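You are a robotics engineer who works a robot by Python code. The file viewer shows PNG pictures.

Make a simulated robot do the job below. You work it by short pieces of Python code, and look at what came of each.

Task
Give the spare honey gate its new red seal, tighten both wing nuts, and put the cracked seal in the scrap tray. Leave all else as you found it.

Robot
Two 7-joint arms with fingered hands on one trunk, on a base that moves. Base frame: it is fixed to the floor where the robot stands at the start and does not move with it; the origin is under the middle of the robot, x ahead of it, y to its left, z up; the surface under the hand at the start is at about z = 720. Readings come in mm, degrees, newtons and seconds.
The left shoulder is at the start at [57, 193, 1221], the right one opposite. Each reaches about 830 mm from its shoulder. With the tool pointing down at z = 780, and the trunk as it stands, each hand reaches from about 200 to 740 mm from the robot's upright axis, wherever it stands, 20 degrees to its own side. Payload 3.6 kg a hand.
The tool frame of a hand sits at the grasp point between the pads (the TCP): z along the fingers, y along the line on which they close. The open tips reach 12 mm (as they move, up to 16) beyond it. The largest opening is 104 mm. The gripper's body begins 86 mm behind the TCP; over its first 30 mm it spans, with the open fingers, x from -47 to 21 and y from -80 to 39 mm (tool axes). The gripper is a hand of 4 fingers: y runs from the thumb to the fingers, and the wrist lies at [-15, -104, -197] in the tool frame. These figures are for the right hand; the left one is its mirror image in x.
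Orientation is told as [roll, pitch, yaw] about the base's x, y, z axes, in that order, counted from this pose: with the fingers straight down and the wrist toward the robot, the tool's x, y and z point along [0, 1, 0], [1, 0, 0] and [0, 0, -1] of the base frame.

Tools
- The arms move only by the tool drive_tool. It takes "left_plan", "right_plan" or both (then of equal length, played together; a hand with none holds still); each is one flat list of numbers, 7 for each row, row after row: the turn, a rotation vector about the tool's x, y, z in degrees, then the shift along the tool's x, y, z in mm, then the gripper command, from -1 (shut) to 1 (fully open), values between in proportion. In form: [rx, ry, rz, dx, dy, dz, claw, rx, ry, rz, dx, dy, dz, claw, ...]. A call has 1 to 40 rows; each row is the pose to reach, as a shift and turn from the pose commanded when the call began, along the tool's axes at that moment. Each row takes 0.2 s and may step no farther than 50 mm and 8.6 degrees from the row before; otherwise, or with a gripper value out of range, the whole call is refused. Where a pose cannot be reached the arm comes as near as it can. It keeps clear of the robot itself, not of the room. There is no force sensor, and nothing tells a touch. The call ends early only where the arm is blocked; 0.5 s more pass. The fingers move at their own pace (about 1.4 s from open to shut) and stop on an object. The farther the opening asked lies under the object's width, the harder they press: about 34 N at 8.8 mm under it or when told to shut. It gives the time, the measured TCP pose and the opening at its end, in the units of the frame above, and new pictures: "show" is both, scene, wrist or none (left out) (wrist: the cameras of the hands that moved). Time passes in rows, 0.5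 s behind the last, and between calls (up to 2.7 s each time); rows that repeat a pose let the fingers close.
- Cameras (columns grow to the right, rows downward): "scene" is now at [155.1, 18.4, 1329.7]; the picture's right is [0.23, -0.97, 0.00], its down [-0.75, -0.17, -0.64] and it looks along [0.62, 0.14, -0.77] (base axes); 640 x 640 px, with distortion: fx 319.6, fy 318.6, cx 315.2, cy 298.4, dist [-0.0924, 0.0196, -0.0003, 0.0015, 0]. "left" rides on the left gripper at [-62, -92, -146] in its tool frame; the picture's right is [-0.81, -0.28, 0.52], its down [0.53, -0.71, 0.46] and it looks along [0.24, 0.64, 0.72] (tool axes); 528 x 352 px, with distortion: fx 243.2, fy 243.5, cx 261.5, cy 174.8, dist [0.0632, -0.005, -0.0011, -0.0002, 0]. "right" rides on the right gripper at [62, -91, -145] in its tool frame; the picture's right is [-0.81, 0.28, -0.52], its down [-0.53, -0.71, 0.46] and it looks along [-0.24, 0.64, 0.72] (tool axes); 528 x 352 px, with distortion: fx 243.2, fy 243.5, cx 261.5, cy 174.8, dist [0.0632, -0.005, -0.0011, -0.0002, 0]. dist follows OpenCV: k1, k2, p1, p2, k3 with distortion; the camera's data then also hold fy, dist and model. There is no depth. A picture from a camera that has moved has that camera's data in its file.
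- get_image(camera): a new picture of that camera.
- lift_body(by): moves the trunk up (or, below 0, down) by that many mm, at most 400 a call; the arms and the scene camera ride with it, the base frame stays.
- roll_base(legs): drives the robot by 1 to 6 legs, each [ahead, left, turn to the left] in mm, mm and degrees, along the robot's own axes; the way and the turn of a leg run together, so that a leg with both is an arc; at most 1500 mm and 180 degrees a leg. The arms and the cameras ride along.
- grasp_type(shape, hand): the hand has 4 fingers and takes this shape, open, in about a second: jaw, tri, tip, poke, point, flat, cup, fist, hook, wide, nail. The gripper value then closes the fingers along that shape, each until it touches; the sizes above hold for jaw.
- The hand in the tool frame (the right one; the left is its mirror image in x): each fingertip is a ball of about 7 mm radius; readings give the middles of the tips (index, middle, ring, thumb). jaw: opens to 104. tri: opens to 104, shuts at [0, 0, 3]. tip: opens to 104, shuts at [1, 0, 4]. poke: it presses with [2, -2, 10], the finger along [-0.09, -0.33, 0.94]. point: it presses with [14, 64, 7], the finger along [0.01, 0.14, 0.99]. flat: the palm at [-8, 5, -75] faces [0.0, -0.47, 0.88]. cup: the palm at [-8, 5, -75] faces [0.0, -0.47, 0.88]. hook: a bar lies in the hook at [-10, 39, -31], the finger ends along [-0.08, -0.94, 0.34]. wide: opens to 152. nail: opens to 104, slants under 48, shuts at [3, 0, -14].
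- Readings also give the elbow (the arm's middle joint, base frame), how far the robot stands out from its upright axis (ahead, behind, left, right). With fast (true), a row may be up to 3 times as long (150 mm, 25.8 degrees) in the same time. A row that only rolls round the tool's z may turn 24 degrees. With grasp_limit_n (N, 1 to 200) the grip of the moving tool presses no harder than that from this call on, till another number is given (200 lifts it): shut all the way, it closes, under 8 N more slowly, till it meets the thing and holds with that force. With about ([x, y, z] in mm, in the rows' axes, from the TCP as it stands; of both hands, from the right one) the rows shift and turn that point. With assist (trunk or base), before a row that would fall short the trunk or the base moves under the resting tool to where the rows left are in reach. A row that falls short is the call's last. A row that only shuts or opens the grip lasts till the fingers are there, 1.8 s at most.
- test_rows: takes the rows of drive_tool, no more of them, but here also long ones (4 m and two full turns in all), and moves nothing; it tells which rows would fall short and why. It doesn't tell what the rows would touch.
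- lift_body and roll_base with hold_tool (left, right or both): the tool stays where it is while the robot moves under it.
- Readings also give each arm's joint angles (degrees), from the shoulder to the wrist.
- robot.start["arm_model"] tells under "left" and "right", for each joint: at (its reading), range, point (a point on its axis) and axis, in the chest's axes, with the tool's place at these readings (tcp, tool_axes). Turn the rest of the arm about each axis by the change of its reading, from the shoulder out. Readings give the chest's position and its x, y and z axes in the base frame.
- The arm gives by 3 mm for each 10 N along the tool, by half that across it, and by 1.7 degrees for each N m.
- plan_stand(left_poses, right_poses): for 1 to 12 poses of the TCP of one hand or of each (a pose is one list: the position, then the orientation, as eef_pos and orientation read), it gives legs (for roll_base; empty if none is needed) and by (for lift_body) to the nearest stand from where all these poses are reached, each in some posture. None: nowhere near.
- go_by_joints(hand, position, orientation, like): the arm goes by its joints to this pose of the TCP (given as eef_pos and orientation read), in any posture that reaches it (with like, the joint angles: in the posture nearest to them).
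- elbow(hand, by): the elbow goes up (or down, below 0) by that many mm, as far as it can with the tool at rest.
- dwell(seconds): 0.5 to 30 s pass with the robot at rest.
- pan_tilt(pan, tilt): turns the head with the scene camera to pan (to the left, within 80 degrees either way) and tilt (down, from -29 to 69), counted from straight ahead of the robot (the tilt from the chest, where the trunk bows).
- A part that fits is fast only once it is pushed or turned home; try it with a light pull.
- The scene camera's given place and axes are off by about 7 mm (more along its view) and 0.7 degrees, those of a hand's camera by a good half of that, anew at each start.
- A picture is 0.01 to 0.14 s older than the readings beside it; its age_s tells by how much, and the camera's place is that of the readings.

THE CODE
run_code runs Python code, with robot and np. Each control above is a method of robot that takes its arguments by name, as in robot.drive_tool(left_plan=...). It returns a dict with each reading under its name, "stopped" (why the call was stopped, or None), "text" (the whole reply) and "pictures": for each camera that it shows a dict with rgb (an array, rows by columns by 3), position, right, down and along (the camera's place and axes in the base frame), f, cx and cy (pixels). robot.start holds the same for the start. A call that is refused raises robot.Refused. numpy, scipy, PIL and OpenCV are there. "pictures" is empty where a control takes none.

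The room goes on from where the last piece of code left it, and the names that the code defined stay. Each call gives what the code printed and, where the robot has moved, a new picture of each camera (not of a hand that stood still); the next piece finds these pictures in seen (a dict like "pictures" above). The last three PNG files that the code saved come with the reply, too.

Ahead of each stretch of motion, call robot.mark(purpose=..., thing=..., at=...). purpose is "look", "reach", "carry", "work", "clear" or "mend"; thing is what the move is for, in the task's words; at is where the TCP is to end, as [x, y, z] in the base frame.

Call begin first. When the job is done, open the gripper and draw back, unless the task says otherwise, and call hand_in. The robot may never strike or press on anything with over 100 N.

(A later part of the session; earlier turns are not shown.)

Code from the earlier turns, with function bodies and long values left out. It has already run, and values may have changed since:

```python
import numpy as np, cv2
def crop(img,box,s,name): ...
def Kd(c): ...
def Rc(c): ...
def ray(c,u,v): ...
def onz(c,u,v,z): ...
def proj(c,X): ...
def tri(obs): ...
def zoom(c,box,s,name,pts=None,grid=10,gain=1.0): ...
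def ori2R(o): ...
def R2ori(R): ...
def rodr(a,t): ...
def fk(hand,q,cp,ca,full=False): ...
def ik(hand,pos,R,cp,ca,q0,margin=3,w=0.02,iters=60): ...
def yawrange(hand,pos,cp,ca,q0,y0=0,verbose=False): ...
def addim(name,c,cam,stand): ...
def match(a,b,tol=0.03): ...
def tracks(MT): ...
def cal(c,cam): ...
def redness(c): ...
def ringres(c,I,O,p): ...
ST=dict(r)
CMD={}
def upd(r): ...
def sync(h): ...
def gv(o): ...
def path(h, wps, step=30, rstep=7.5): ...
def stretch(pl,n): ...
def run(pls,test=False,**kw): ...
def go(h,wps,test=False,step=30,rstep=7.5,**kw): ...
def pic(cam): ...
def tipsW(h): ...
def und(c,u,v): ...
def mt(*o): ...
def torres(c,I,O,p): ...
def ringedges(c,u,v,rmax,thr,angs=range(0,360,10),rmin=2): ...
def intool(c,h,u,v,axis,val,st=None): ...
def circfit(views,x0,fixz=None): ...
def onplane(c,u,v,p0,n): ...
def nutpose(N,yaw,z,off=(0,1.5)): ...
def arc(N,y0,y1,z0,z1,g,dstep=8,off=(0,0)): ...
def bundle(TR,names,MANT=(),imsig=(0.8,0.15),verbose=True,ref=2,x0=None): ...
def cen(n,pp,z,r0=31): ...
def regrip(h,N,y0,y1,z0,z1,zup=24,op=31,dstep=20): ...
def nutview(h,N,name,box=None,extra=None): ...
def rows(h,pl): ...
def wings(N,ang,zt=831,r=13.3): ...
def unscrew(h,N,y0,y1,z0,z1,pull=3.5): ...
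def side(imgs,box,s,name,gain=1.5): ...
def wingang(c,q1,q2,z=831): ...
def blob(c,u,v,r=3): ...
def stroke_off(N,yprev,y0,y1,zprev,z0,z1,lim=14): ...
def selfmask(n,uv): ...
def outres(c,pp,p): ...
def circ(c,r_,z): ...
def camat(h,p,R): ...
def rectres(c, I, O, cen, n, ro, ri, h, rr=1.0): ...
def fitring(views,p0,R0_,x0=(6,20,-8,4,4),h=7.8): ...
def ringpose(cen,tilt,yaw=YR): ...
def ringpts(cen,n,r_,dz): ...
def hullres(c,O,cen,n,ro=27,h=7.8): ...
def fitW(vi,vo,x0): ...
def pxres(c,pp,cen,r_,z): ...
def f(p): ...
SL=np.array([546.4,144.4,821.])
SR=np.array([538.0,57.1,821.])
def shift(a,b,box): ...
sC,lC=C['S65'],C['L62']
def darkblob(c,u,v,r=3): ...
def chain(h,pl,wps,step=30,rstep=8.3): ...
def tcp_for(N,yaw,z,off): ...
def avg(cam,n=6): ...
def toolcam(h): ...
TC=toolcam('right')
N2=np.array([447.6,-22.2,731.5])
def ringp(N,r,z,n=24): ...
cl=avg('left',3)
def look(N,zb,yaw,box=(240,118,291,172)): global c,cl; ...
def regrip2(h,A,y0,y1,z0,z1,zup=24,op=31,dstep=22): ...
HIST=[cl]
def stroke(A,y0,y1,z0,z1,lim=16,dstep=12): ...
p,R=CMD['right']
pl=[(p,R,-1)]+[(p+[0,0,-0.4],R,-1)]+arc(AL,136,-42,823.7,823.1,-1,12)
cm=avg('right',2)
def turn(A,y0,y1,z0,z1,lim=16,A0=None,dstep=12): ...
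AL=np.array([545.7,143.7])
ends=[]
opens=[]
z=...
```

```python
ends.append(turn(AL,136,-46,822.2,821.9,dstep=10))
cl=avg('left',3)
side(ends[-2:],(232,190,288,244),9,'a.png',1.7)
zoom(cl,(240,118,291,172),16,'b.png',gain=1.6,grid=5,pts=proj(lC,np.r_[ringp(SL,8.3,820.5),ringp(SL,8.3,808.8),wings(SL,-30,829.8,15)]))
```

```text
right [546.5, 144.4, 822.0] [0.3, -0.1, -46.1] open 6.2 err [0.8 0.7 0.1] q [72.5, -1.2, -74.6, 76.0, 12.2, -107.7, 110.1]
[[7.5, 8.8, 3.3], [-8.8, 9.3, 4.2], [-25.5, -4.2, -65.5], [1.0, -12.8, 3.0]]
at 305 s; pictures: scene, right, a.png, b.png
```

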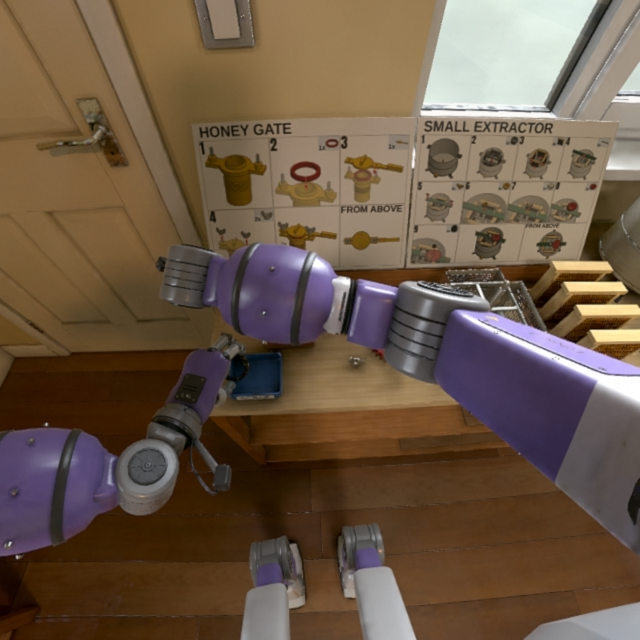

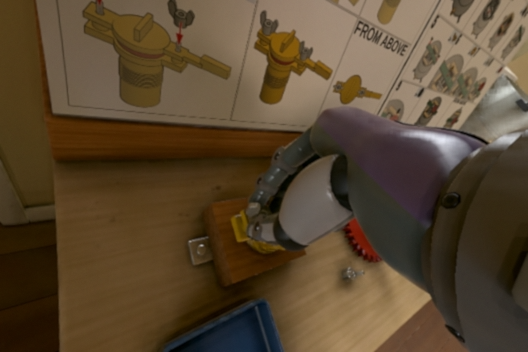

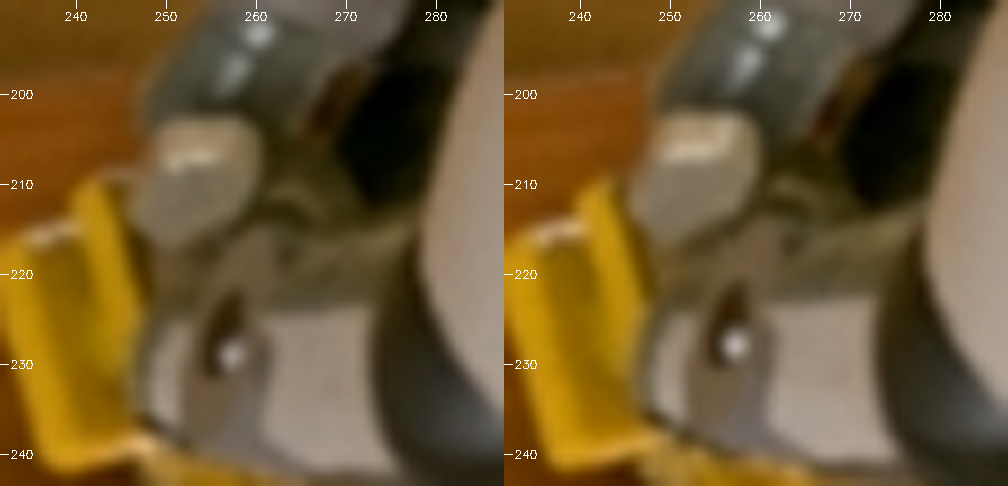

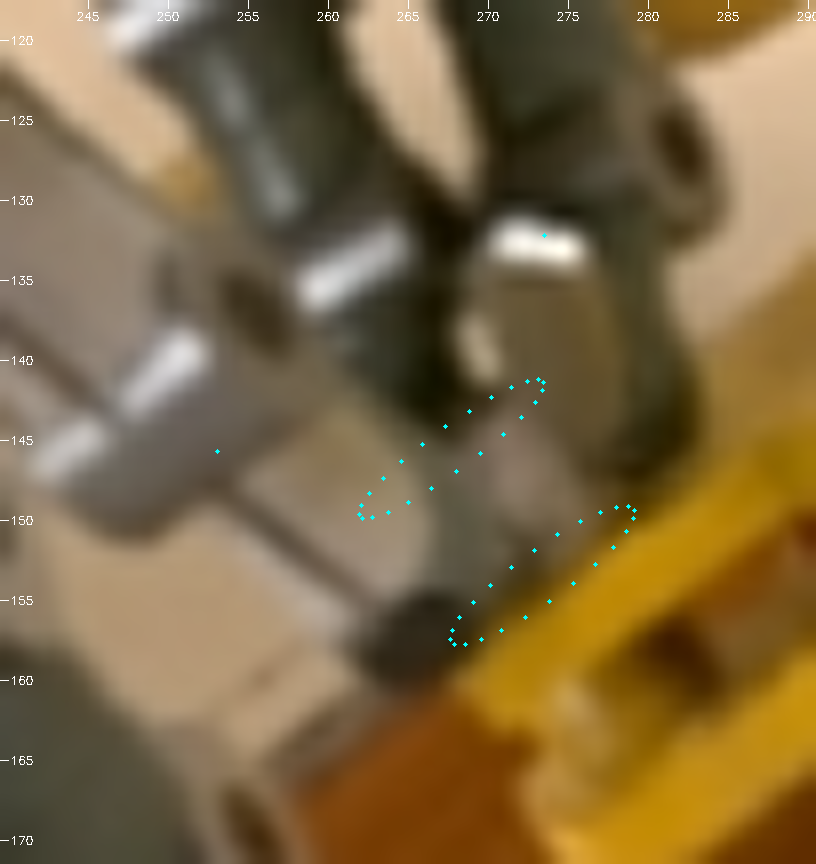

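```python
r=run({'right':regrip2('right',AL,-46,136,821.9,822.0)})
opens.append(avg('right',2));HIST.append(avg('left',3))
ends.append(turn(AL,136,76,822.0,821.9,dstep=8))
cl=avg('left',3)
side(ends[-2:],(232,190,288,244),9,'a.png',1.7);side(opens[-2:],(232,190,288,244),9,'c.png',1.7)
zoom(cl,(240,118,291,172),16,'b.png',gain=1.6,grid=5,pts=proj(lC,np.r_[ringp(SL,8.3,820.5),ringp(SL,8.3,808.8),wings(SL,92,829.8,15)]))
```

```text
right [546.6, 144.0, 822.0] [0.2, 0.1, 135.9] open 30.4 err [0.9 0.3 0. ] q [90.2, -1.0, -82.5, 33.7, 107.0, -84.3, -106.9]
right [545.1, 146.2, 821.9] [0.2, -0.2, 76.1] open 4.2 err [-0.6  2.5  0. ] q [89.8, 23.7, -92.3, 81.4, 84.7, -40.4, -23.5]
[[8.6, 3.8, 3.6], [-9.1, 12.8, 5.6], [-25.3, -4.0, -65.6], [-5.7, -11.1, 2.1]]
at 313 s; pictures: scene, right, a.png, c.png, b.png
```

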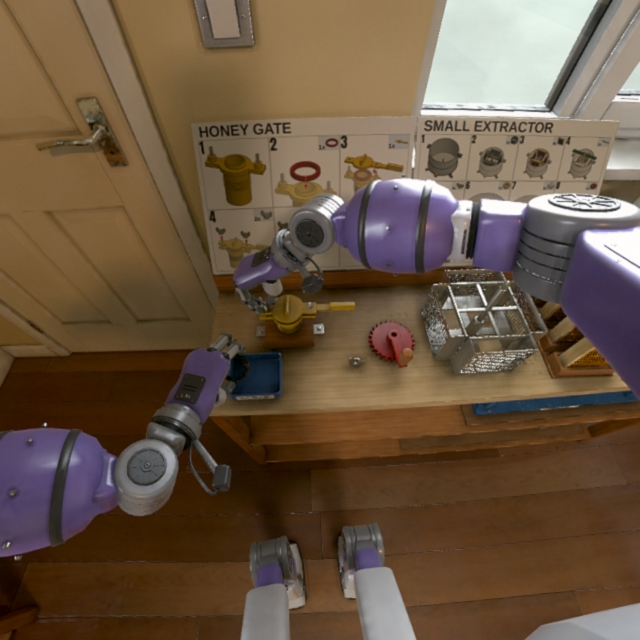

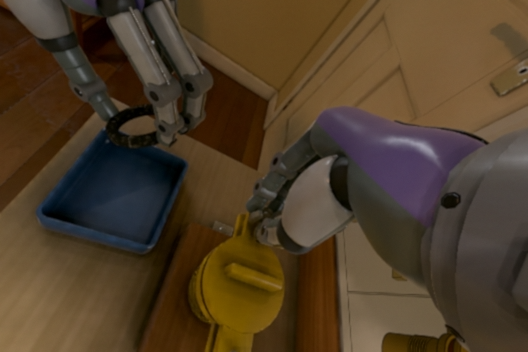

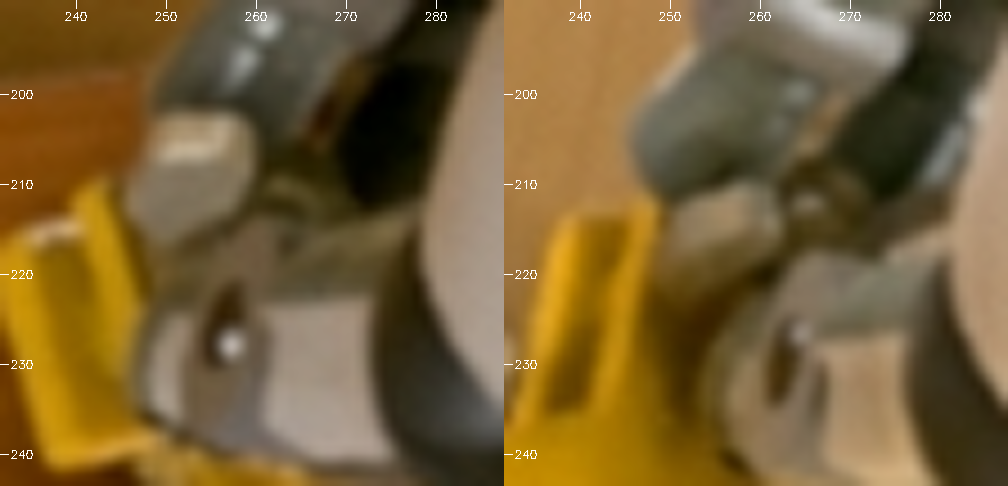

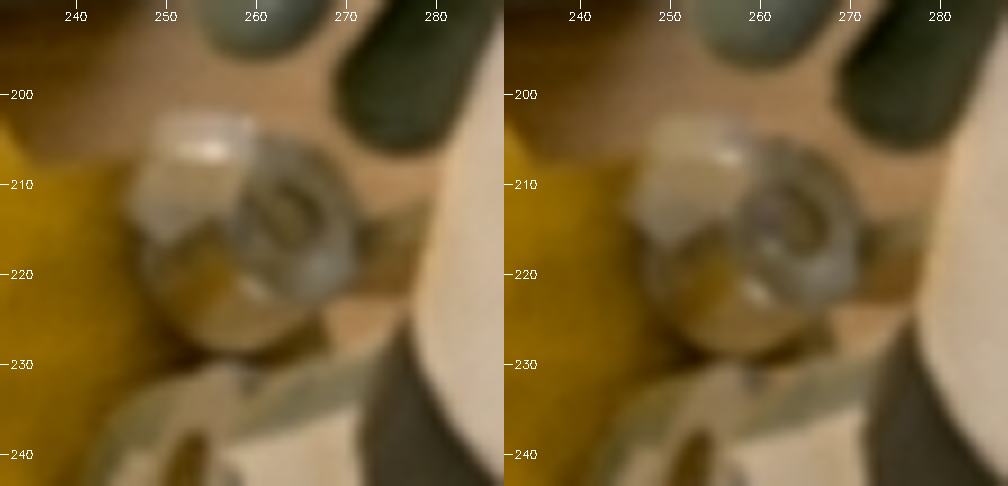

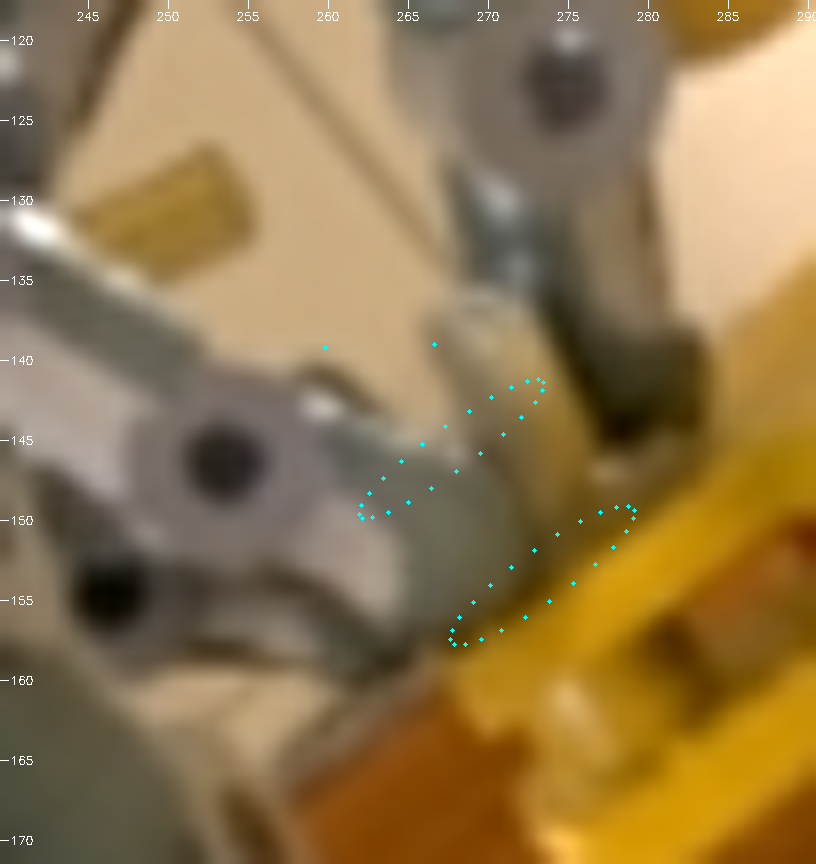

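```python
cl0=cl
r=run({'right':arc(AL,76,56,821.9,821.9,-1,5)},grasp_limit_n=22);print(ST['right_fingertips'])
cl=avg('left',3);ends.append(avg('right',2))
side(ends[-2:],(232,190,288,244),9,'a.png',1.7);side([cl0,cl],(250,122,288,166),14,'b.png',1.6)
```

```text
right [544.1, 146.1, 822.5] [0.3, -0.6, 56.7] open 1.9 err [-1.6  2.4  0.6] q [88.7, 25.6, -93.2, 90.3, 56.8, -40.2, 17.2]
[[9.7, 2.9, 3.0], [-8.0, 14.4, 6.1], [-25.3, -4.0, -65.6], [-9.4, -12.0, 2.0]]
at 314 s; pictures: scene, right, a.png, b.png
```

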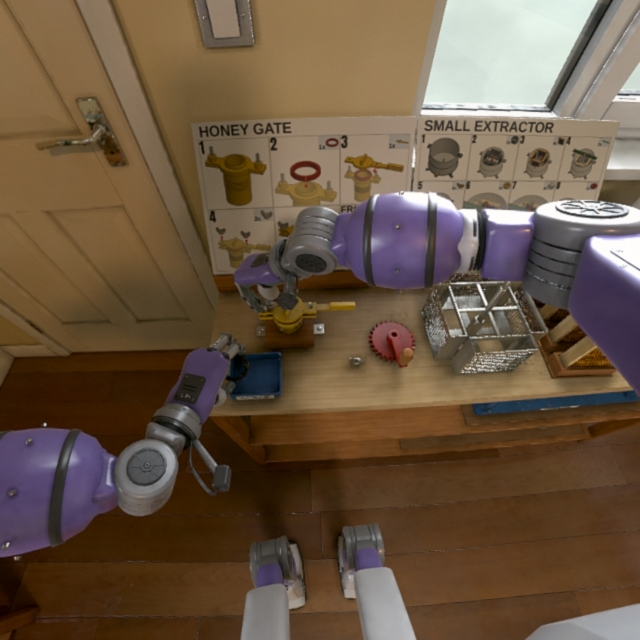

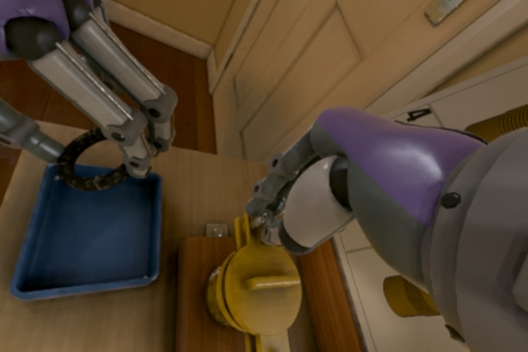

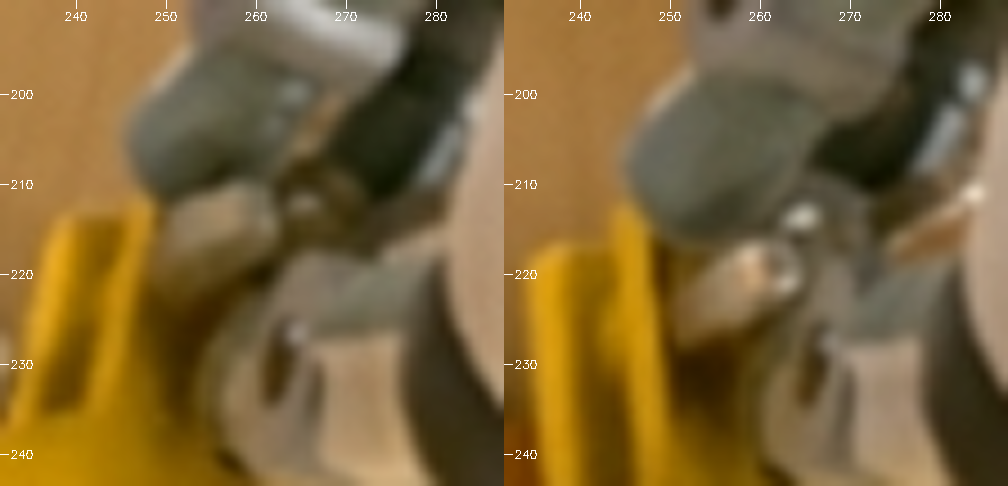

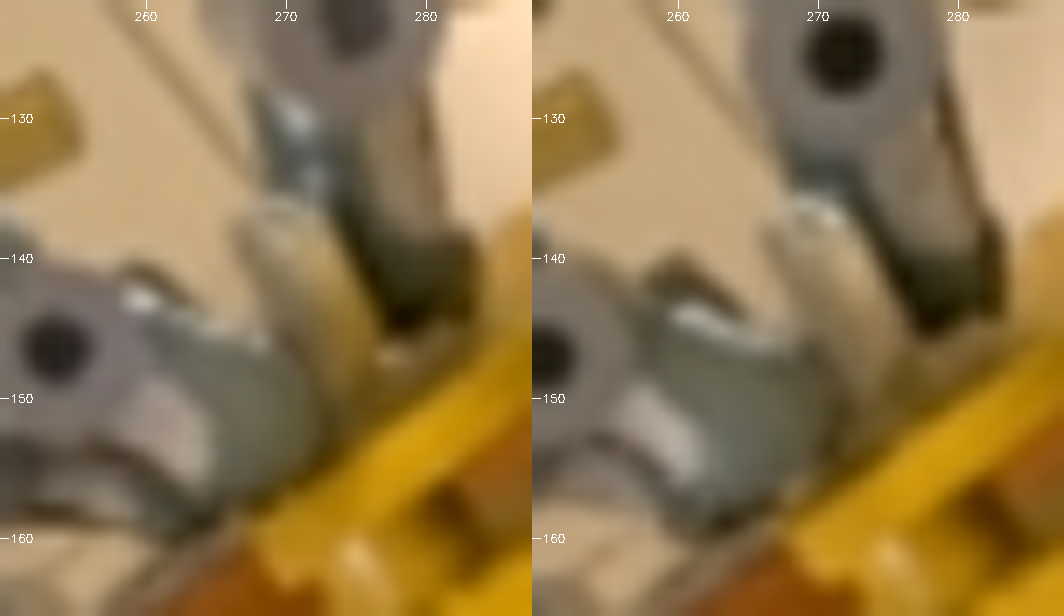

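```python
cs=avg('scene',3);cl=avg('left',3)
zoom(cs,(340,310,430,380),11,'a.png',gain=1.4,pts=proj(sC,np.r_[[N2],wings(N2,-23.5,741,13.3)]))
print(wingang(lC,(479.5,113.3),(510,96.8),741), onz(lC,499,113.6,731.5).round(1))
print(onz(sC,369,345,728).round(),[onz(sC,406,351,z).round() for z in(770,790,810)])
g=gv(30);p,R=CMD['right']
pl=[(p,R,gv(33))]
pl=chain('right',pl,[([545.7,143.7,836],[0,0,56],gv(33),15),([543,138,860],[0,0,52],gv(33),25),([475,20,858],[0,0,10.5],g,32),([448,-19,805],[0,0,-15],g),([445.9,-23.2,762],[0,0,-23],g,22)])
t=run({'right':pl},test=True);print(len(pl))
```

```text
(np.float64(-21.568149218155966), array([447.6, -22. , 741. ]), np.float64(23.2)) [447.4 -22.8 731.5]
[480. -57. 728.] [array([ 436., -113.,  770.]), array([ 428., -105.,  790.]), array([419., -98., 810.])]
every row is in reach
right fingertips at the last pose, as now bent (base frame): [[452.0, -15.0, 758.0], [456.0, -35.0, 755.0], [433.0, -45.0, 827.0], [432.0, -26.0, 759.0]]
14
at 314 s; pictures: scene, a.png
```

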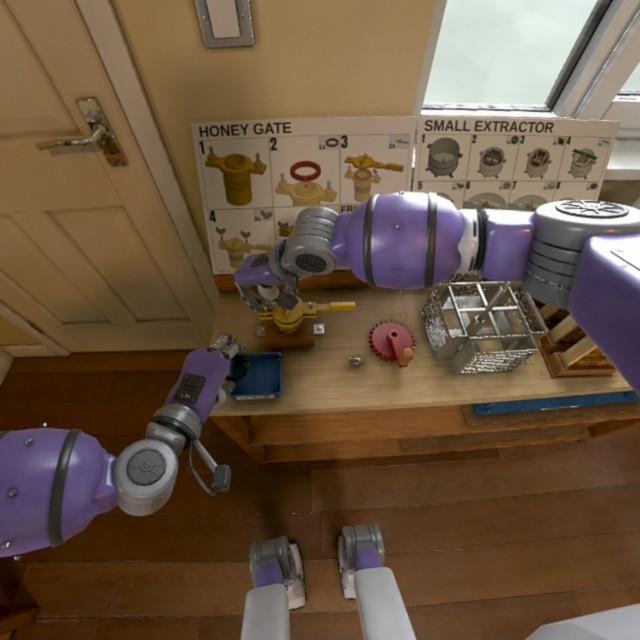

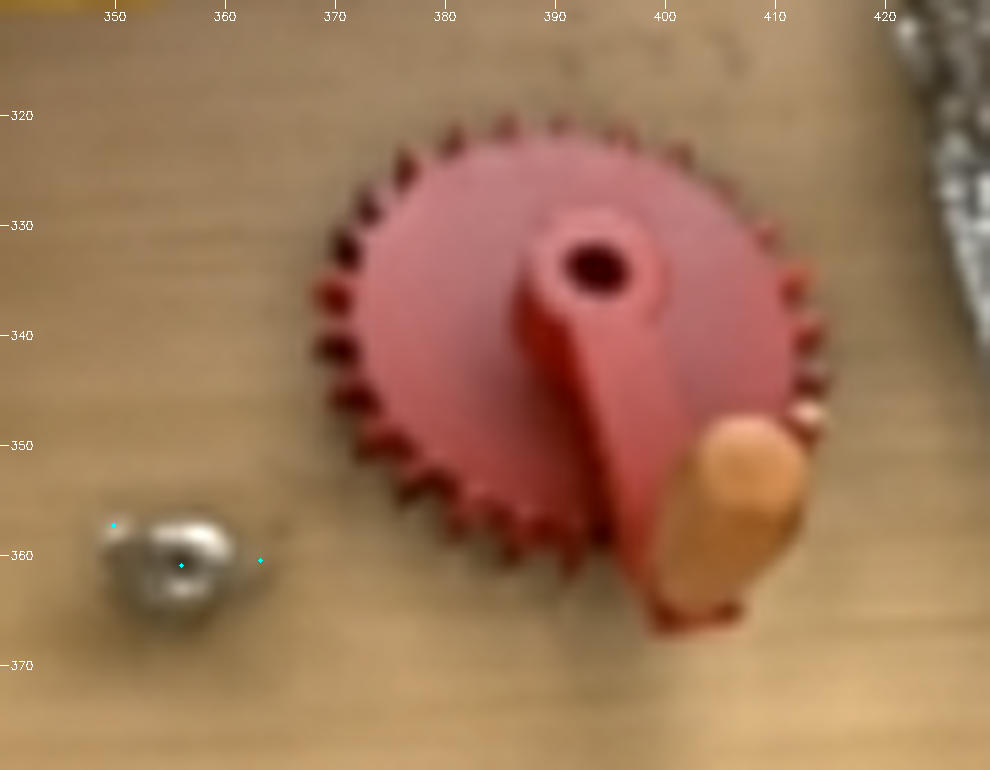

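```python
robot.mark(purpose='clear',thing='left wing nut',at=[543,138,860])
robot.mark(purpose='reach',thing='right wing nut',at=[448,-22,762])
r=run({'right':pl})
N2=np.array([447.6,-22.4,731.5])
c,cc=nutview('right',N2,'a.png',box=(215,190,290,260),extra=wings(N2,-23,741,15.5))
cl=avg('left',3);zoom(cl,(250,85,365,180),9,'b.png',gain=1.4,pts=proj(lC,np.r_[ringp(SL,8.3,820.5),wings(SL,109,829.8,15),[SR]]))
cs=avg('scene',3);zoom(cs,(245,280,330,330),12,'c.png',gain=1.4)
```

```text
right [447.9, -22.7, 761.0] [0.2, -0.1, -22.9] open 30.0 err [ 2.   0.5 -1. ] q [62.7, 40.0, -86.4, 116.0, 6.0, -89.9, 104.4]
at 319 s; pictures: scene, right, a.png, b.png, c.png
```

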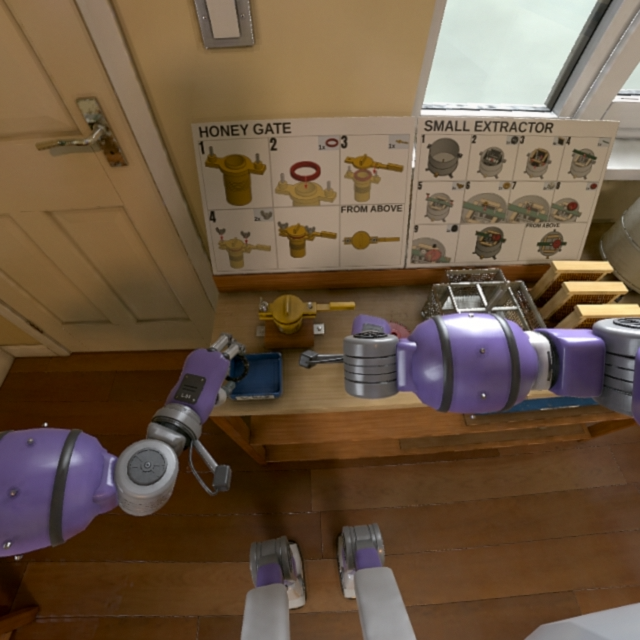

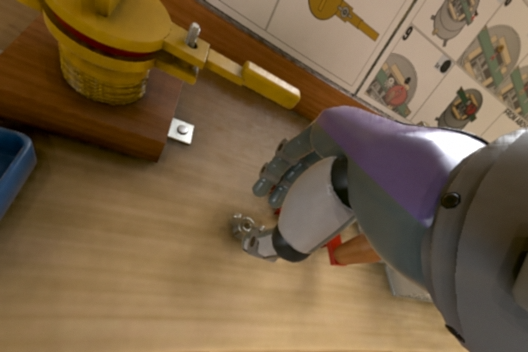

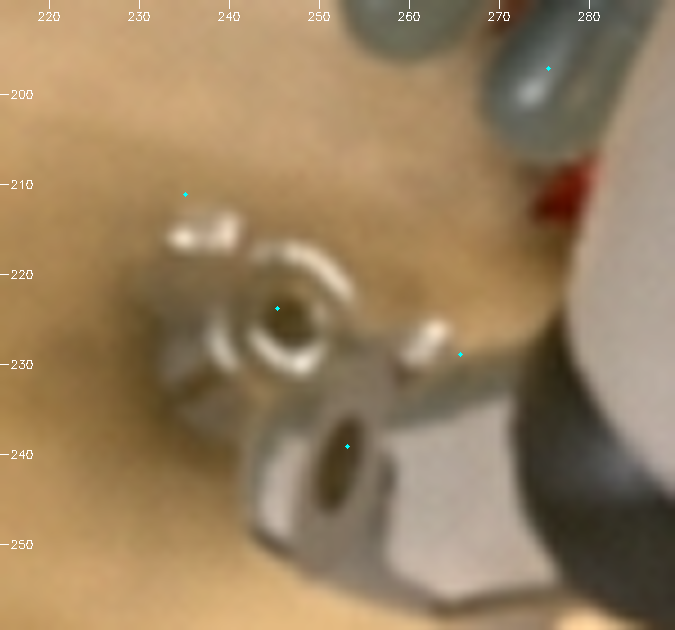

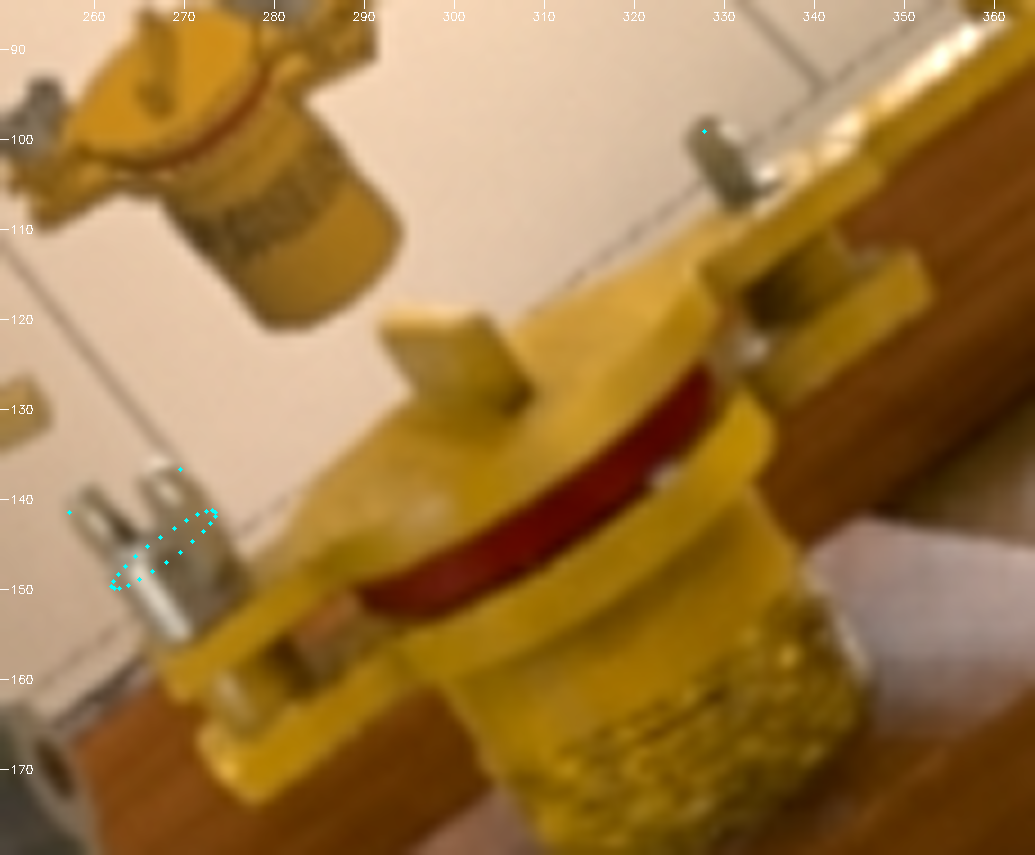

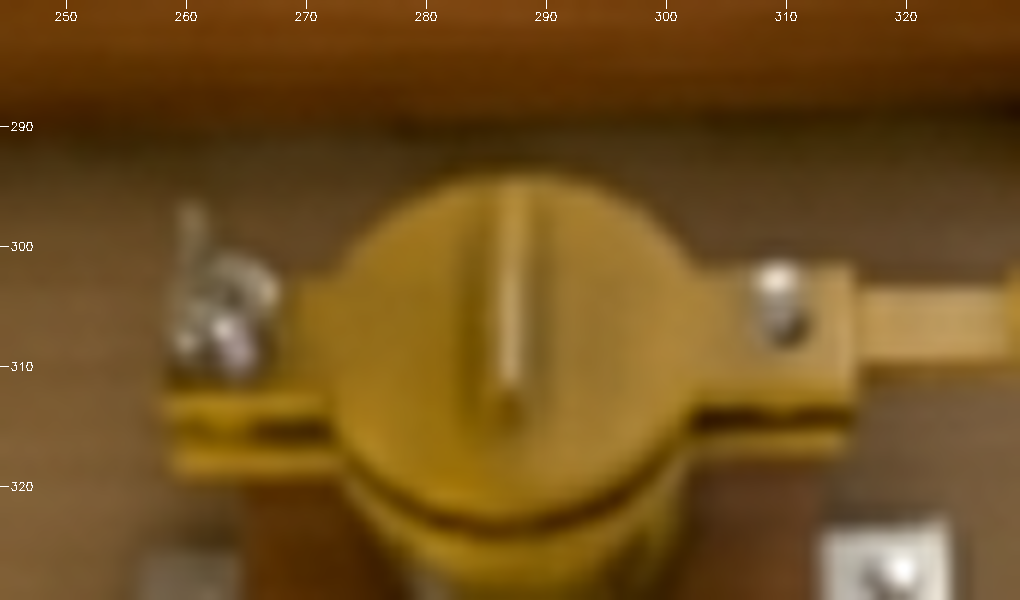

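```python
print('nut1 hover',onz(TC,247.8,227.2,30).round(1),'nut1 down',onz(TC,262,212.7,1.3).round(1))
o=onz(TC,246.2,225.2,30);print('nut2',o.round(1))
p,R=CMD['right'];tgt=p+R@np.array([o[0]-0.3,o[1]-0.8,0]);print(tgt)
pl=chain('right',[],[([tgt[0],tgt[1],748],R,g,15),([tgt[0],tgt[1],733.3],R,g,6)])
robot.mark(purpose='reach',thing='right wing nut',at=[448,-22,733])
r=run({'right':pl})
c=avg('right',2);zoom(c,(228,185,292,247),13,'a.png',gain=1.5,grid=5)
```

```text
nut1 hover [-2.7  0.2 30. ] nut1 down [0.8 1.2 1.3]
nut2 [-0.7  1.1 30. ]
[445.78041545 -24.25595199 762.        ]
right [447.5, -24.0, 732.5] [0.2, 0.0, -22.8] open 30.0 err [ 1.7  0.3 -0.8] q [60.4, 38.7, -87.0, 111.0, 3.4, -85.8, 105.2]
at 320 s; pictures: scene, right, a.png
```

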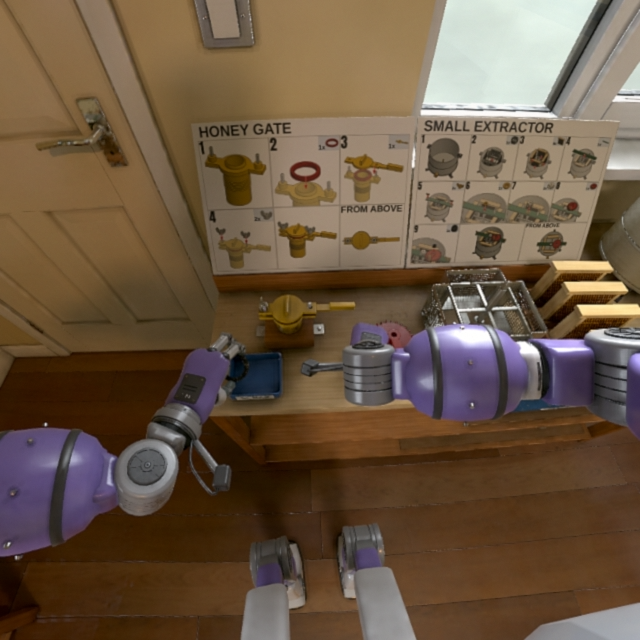

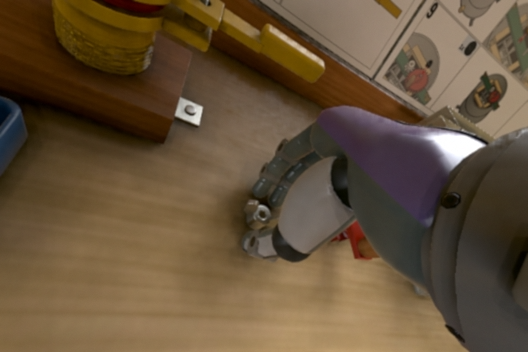

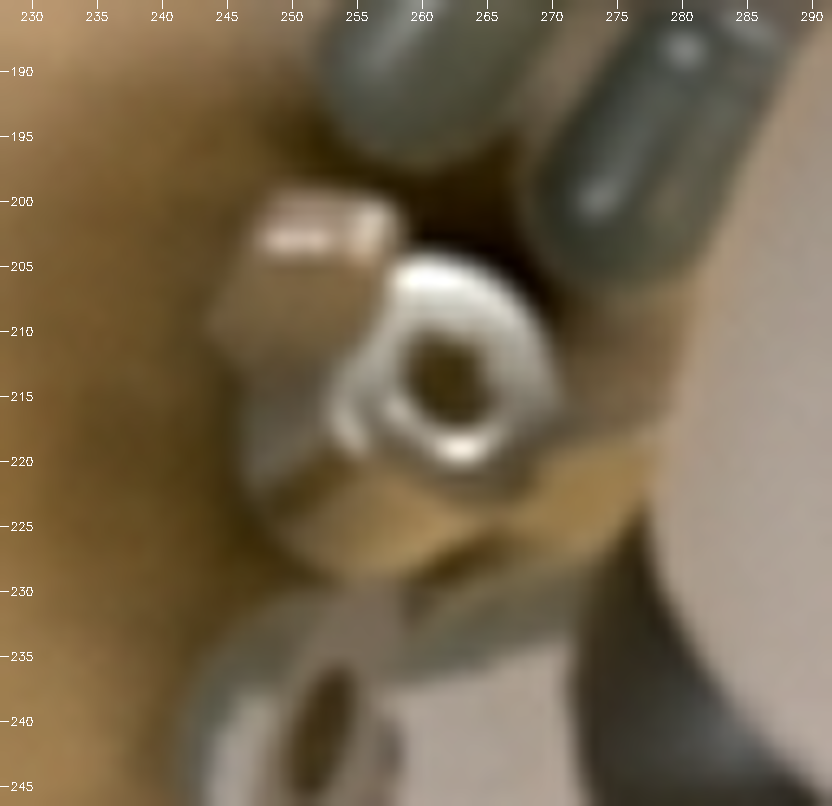

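```python
p,R=CMD['right']
r=run({'right':[(p,R,-1),(p,R,-1)]},grasp_limit_n=14);print(ST['right_fingertips'])
cb=avg('right',2)
assert 3<ST['right_opening']<13
AR=np.array([537.4,56.2])
pe,Re=nutpose(AR,136,841,(2.2,0.6))
plC=chain('right',[],[(p+[0,0,16],R,None,8),(p+[0,2,45],[0,0,-14.8],None),([452,-10,835],[0,0,10],None),([485,15,864],[0,0,59],None),([530,50,860],[0,0,117],None),(pe,Re,None,10)])
t=run({'right':plC},test=True);assert 'every row' in t['text']
robot.mark(purpose='carry',thing='right wing nut',at=[538,57,841])
r=run({'right':plC});print(ST['right_fingertips'])
c=avg('right');cl=avg('left');cs=avg('scene',3)
side([cb,c],(232,190,284,242),11,'a.png',1.8)
zoom(cl,(298,68,349,120),16,'b.png',gain=1.6,grid=5,pts=proj(lC,np.r_[ringp(SR,8.3,840),ringp(SR,8.3,828.3),wings(SR,136,849.3,15),[SR]]))
zoom(c,(232,190,284,242),16,'c.png',gain=1.7,grid=5)
```

```text
right [447.6, -24.3, 732.5] [0.2, -0.1, -22.8] open 7.9 err [ 1.8 -0.  -0.8] q [60.4, 38.7, -87.0, 111.0, 3.4, -85.8, 105.2]
[[9.2, 12.0, 4.2], [-9.4, 6.5, 3.0], [-25.0, -7.3, -59.0], [-0.2, -11.0, 1.7]]
every row is in reach
right fingertips at the last pose, as now bent (base frame): [[525.0, 60.0, 836.0], [542.0, 69.0, 837.0], [563.0, 71.0, 899.0], [548.0, 51.0, 838.0]]
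right [541.4, 59.3, 841.0] [0.1, 0.0, 135.9] open 6.9 err [2.  1.9 0. ] q [94.9, 17.4, -92.3, 54.9, 117.0, -81.0, -105.0]
[[10.0, 10.8, 4.0], [-9.4, 6.5, 3.0], [-25.8, -3.5, -66.1], [1.4, -10.2, 2.3]]
at 327 s; pictures: scene, right, a.png, b.png, c.png
```

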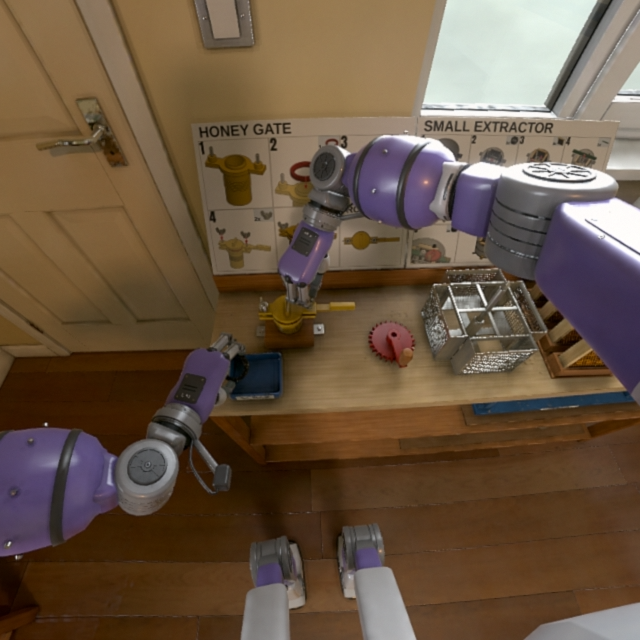

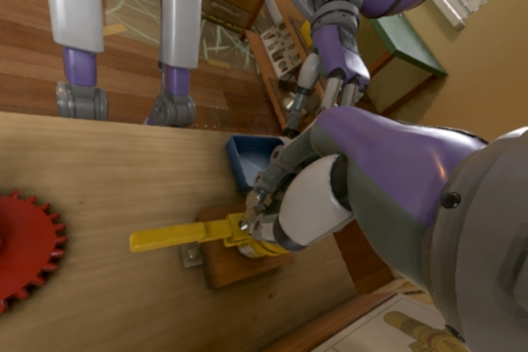

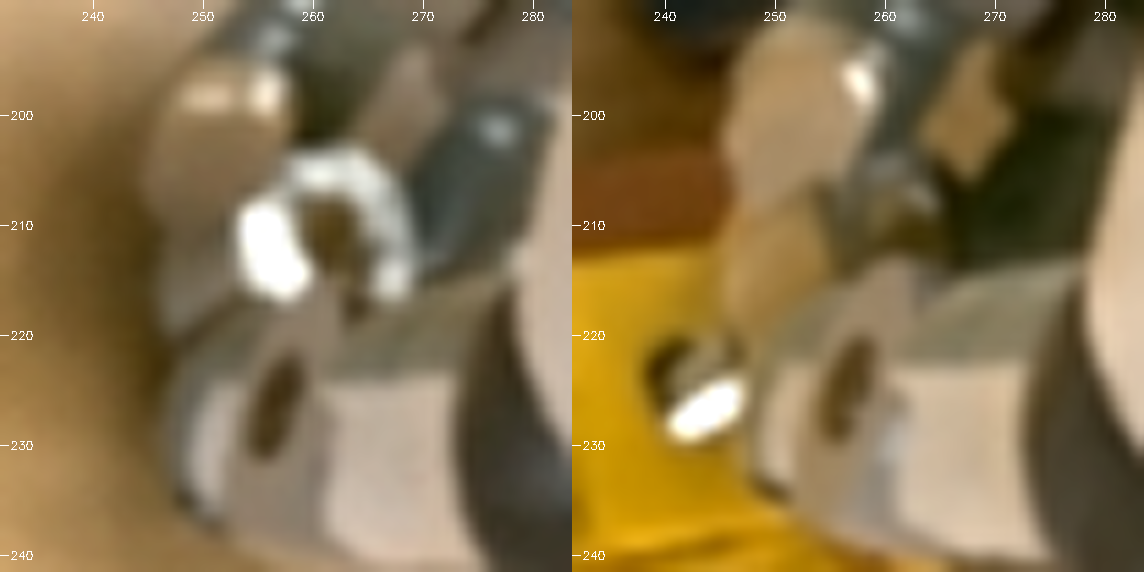

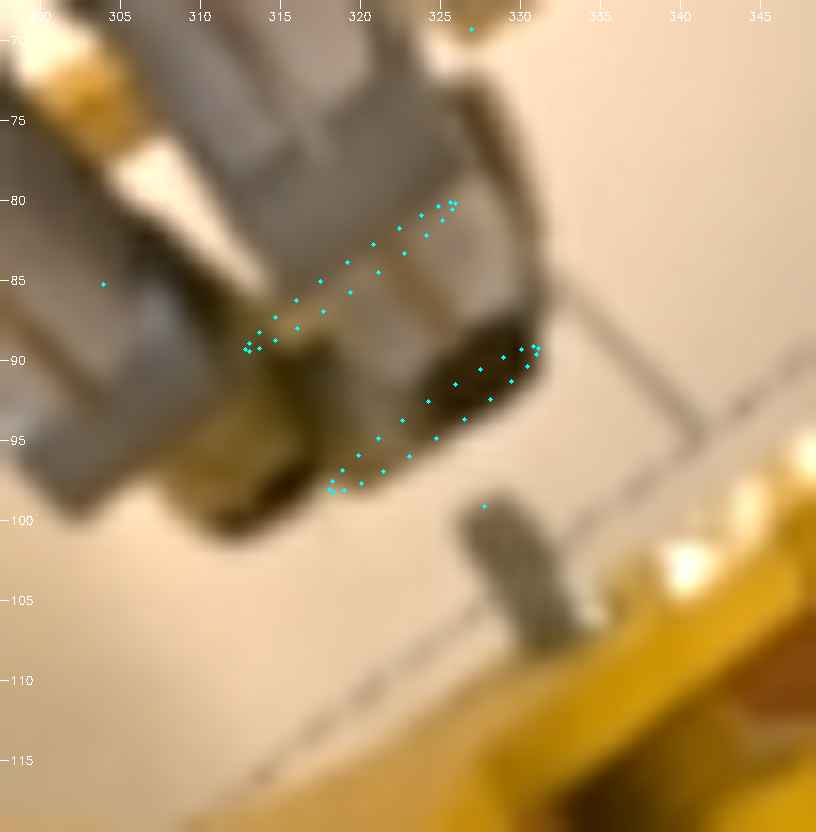

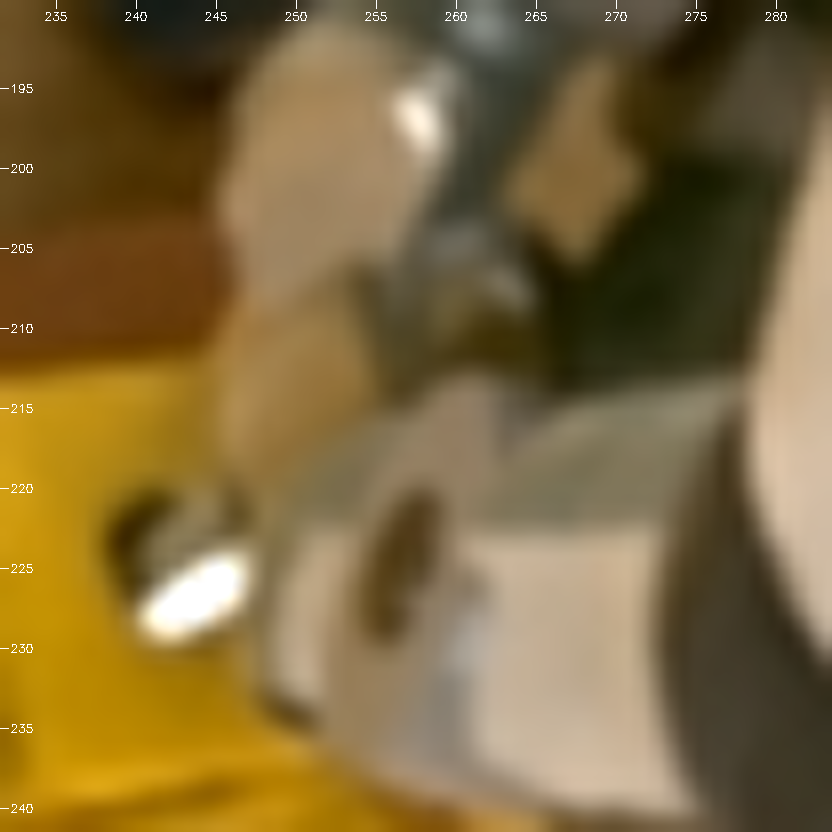

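```python
nt=onz(TC,261.8,210.3,1.3);R=CMD['right'][1];print(nt.round(1))
for z in(30,31,32,33):
    a=onz(TC,243.2,224.6,z);print(z,'stud',a.round(1),'nut-stud world',(R@np.r_[(nt-a)[:2],0]).round(1))
def nutmodel(c0,ang):
    # rough outline points of a nut in the tool frame (top centre c0)
    a=np.linspace(0,2*np.pi,24,endpoint=False);P=[np.c_[c0[0]+8.3*np.cos(a),c0[1]+8.3*np.sin(a),np.full(24,c0[2]+dz)] for dz in(0,11.7)]
    return np.vstack(P)
zoom(c,(232,190,284,242),16,'c.png',gain=1.7,grid=5,pts=proj(TC,nutmodel(nt,0)))
```

```text
[1.6 3.1 1.3]
30 stud [ 2.   0.2 30. ] nut-stud world [-1.8  2.4  0. ]
31 stud [ 1.7  0.7 31. ] nut-stud world [-1.6  1.7  0. ]
32 stud [ 1.4  1.3 32. ] nut-stud world [-1.4  1.1  0. ]
33 stud [ 1.   1.8 33. ] nut-stud world [-1.3  0.5  0. ]
at 327 s; pictures: c.png
```

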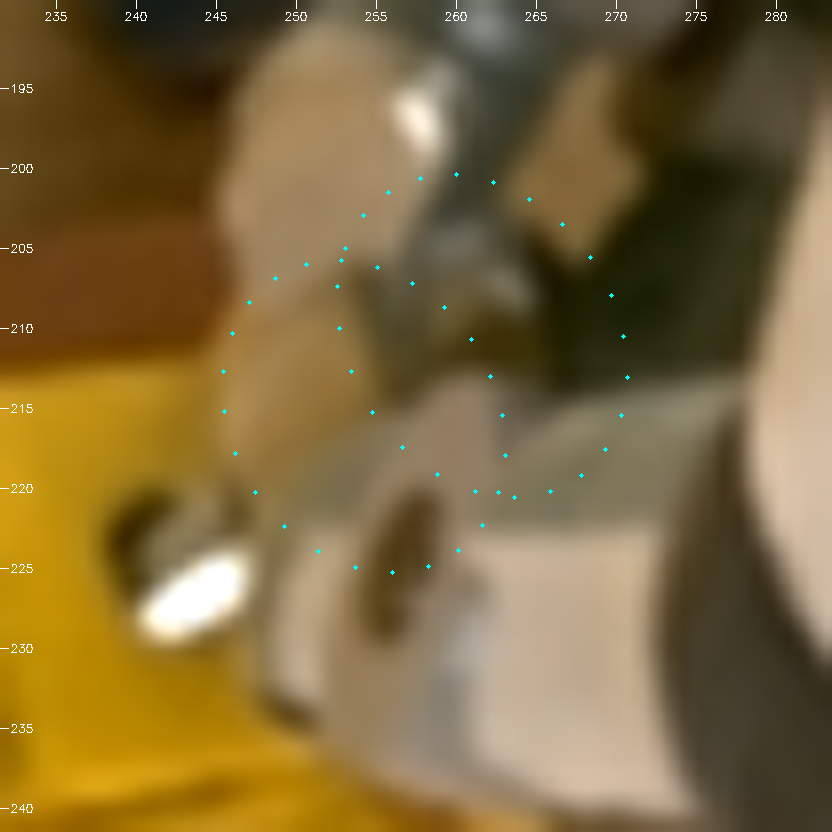

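```python
p,R=CMD['right']
robot.mark(purpose='carry',thing='right wing nut',at=[541,58,828])
q=p+[1.3,-0.4,0]
r=run({'right':chain('right',[],[([q[0],q[1],837],R,None,2.5),([q[0],q[1],828.5],R,None,1.9)])})
c0=c;c=avg('right',3);cl=avg('left',3)
side([c0,c],(232,190,284,242),11,'a.png',1.8)
zoom(cl,(300,72,351,124),16,'b.png',gain=1.6,grid=5,pts=proj(lC,np.r_[ringp(SR,8.3,827.5),ringp(SR,8.3,815.8),[SR]]))
print(ST['right_fingertips'])
```

```text
right [541.9, 57.9, 829.3] [0.0, 0.3, 135.8] open 5.4 err [1.2 0.9 0.8] q [93.7, 16.3, -92.2, 52.4, 116.4, -80.8, -106.7]
[[10.0, 10.8, 4.0], [-8.6, 5.6, 3.0], [-25.8, -3.5, -66.1], [1.4, -10.9, 3.6]]
at 329 s; pictures: scene, right, a.png, b.png
```

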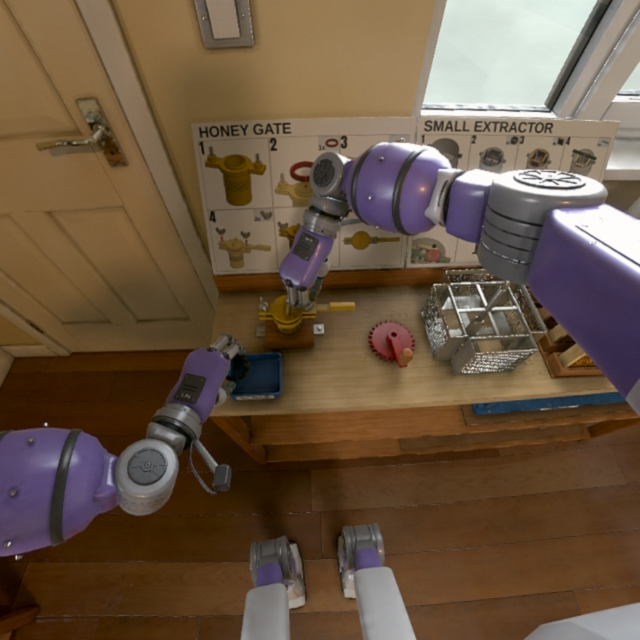

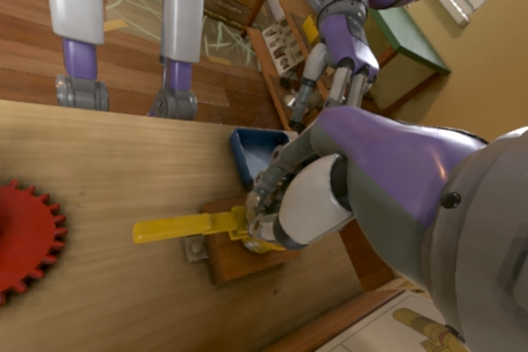

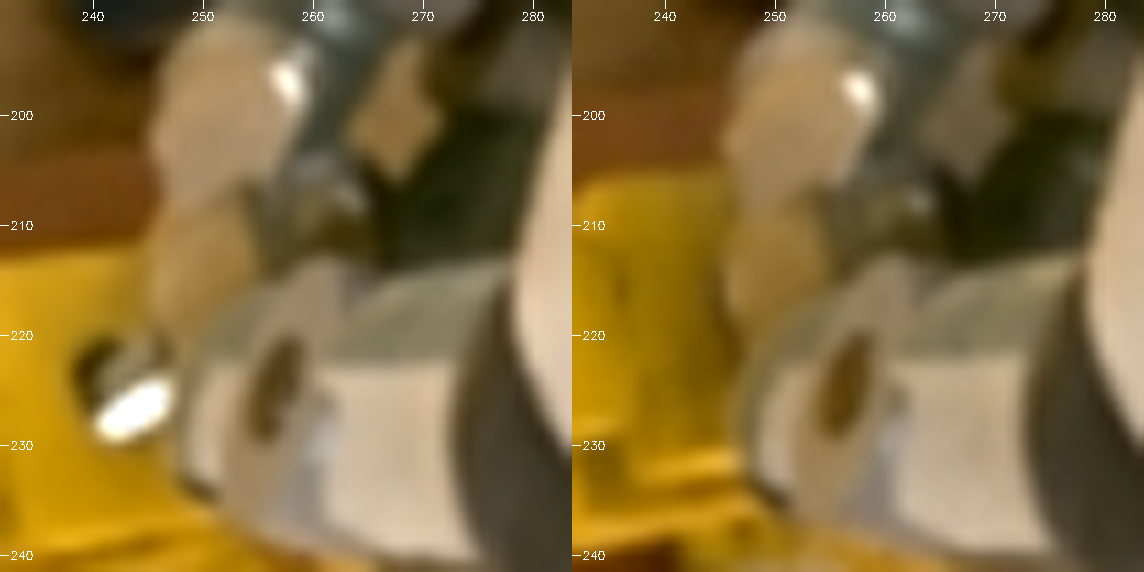

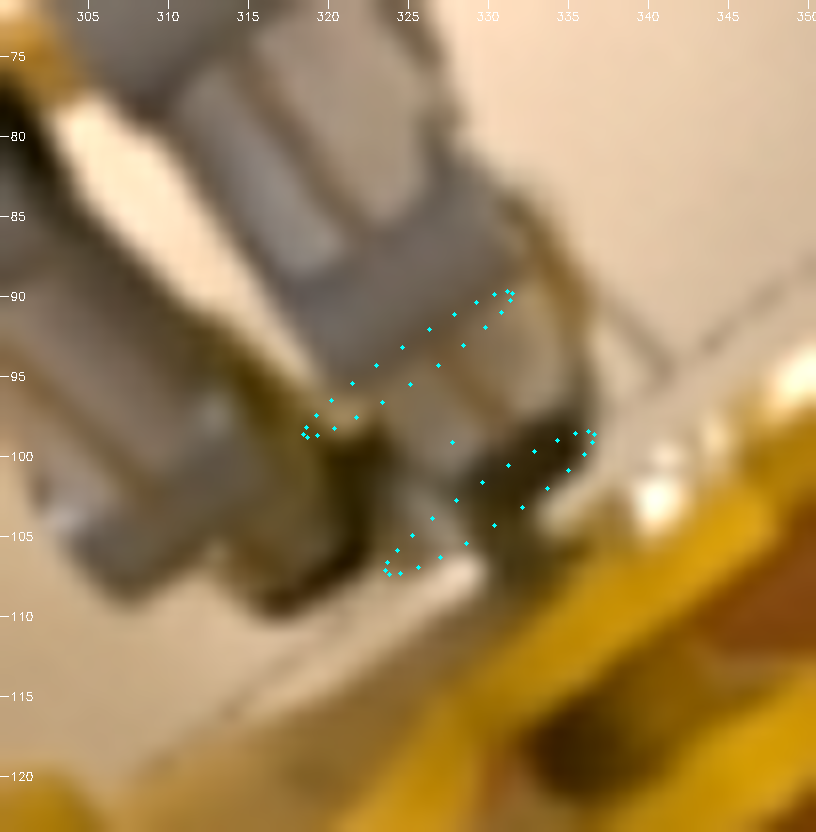

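```python
p,R=CMD['right'];o2=np.array([2.0,2.3]);AR=(p+R@np.r_[o2,0])[:2];print(AR)
pl=chain('right',[],[([p[0],p[1],823.6],R,None,2)])+arc(AR,136,-44,823.6,823.1,-1,11.3,off=o2)
t=run({'right':pl},test=True);assert 'every row' in t['text']
robot.mark(purpose='work',thing='right wing nut',at=[538,57,823])
r=run({'right':pl},grasp_limit_n=16);print(ST['right_fingertips'])
c=avg('right',3);cl=avg('left',3)
zoom(c,(228,185,292,247),13,'a.png',gain=1.7,grid=5)
zoom(cl,(305,76,356,128),16,'b.png',gain=1.6,grid=5,pts=proj(lC,np.r_[ringp(SR,8.3,823.2),ringp(SR,8.3,811.5),wings(SR,-44,832.5,15)]))
```

```text
[537.61605401  57.12478719]
every row is in reach
right fingertips at the last pose, as now bent (base frame): [[550.0, 58.0, 818.0], [533.0, 48.0, 818.0], [515.0, 43.0, 888.0], [528.0, 67.0, 819.0]]
right [536.4, 55.7, 823.9] [-0.1, -0.2, -44.0] open 6.2 err [ 1.8 -1.6  0.8] q [76.4, 16.8, -81.4, 94.3, 21.2, -106.8, 113.9]
[[7.8, 10.4, 3.6], [-9.2, 6.6, 3.9], [-25.8, -3.5, -66.1], [-1.4, -10.0, 3.4]]
at 333 s; pictures: scene, right, a.png, b.png
```

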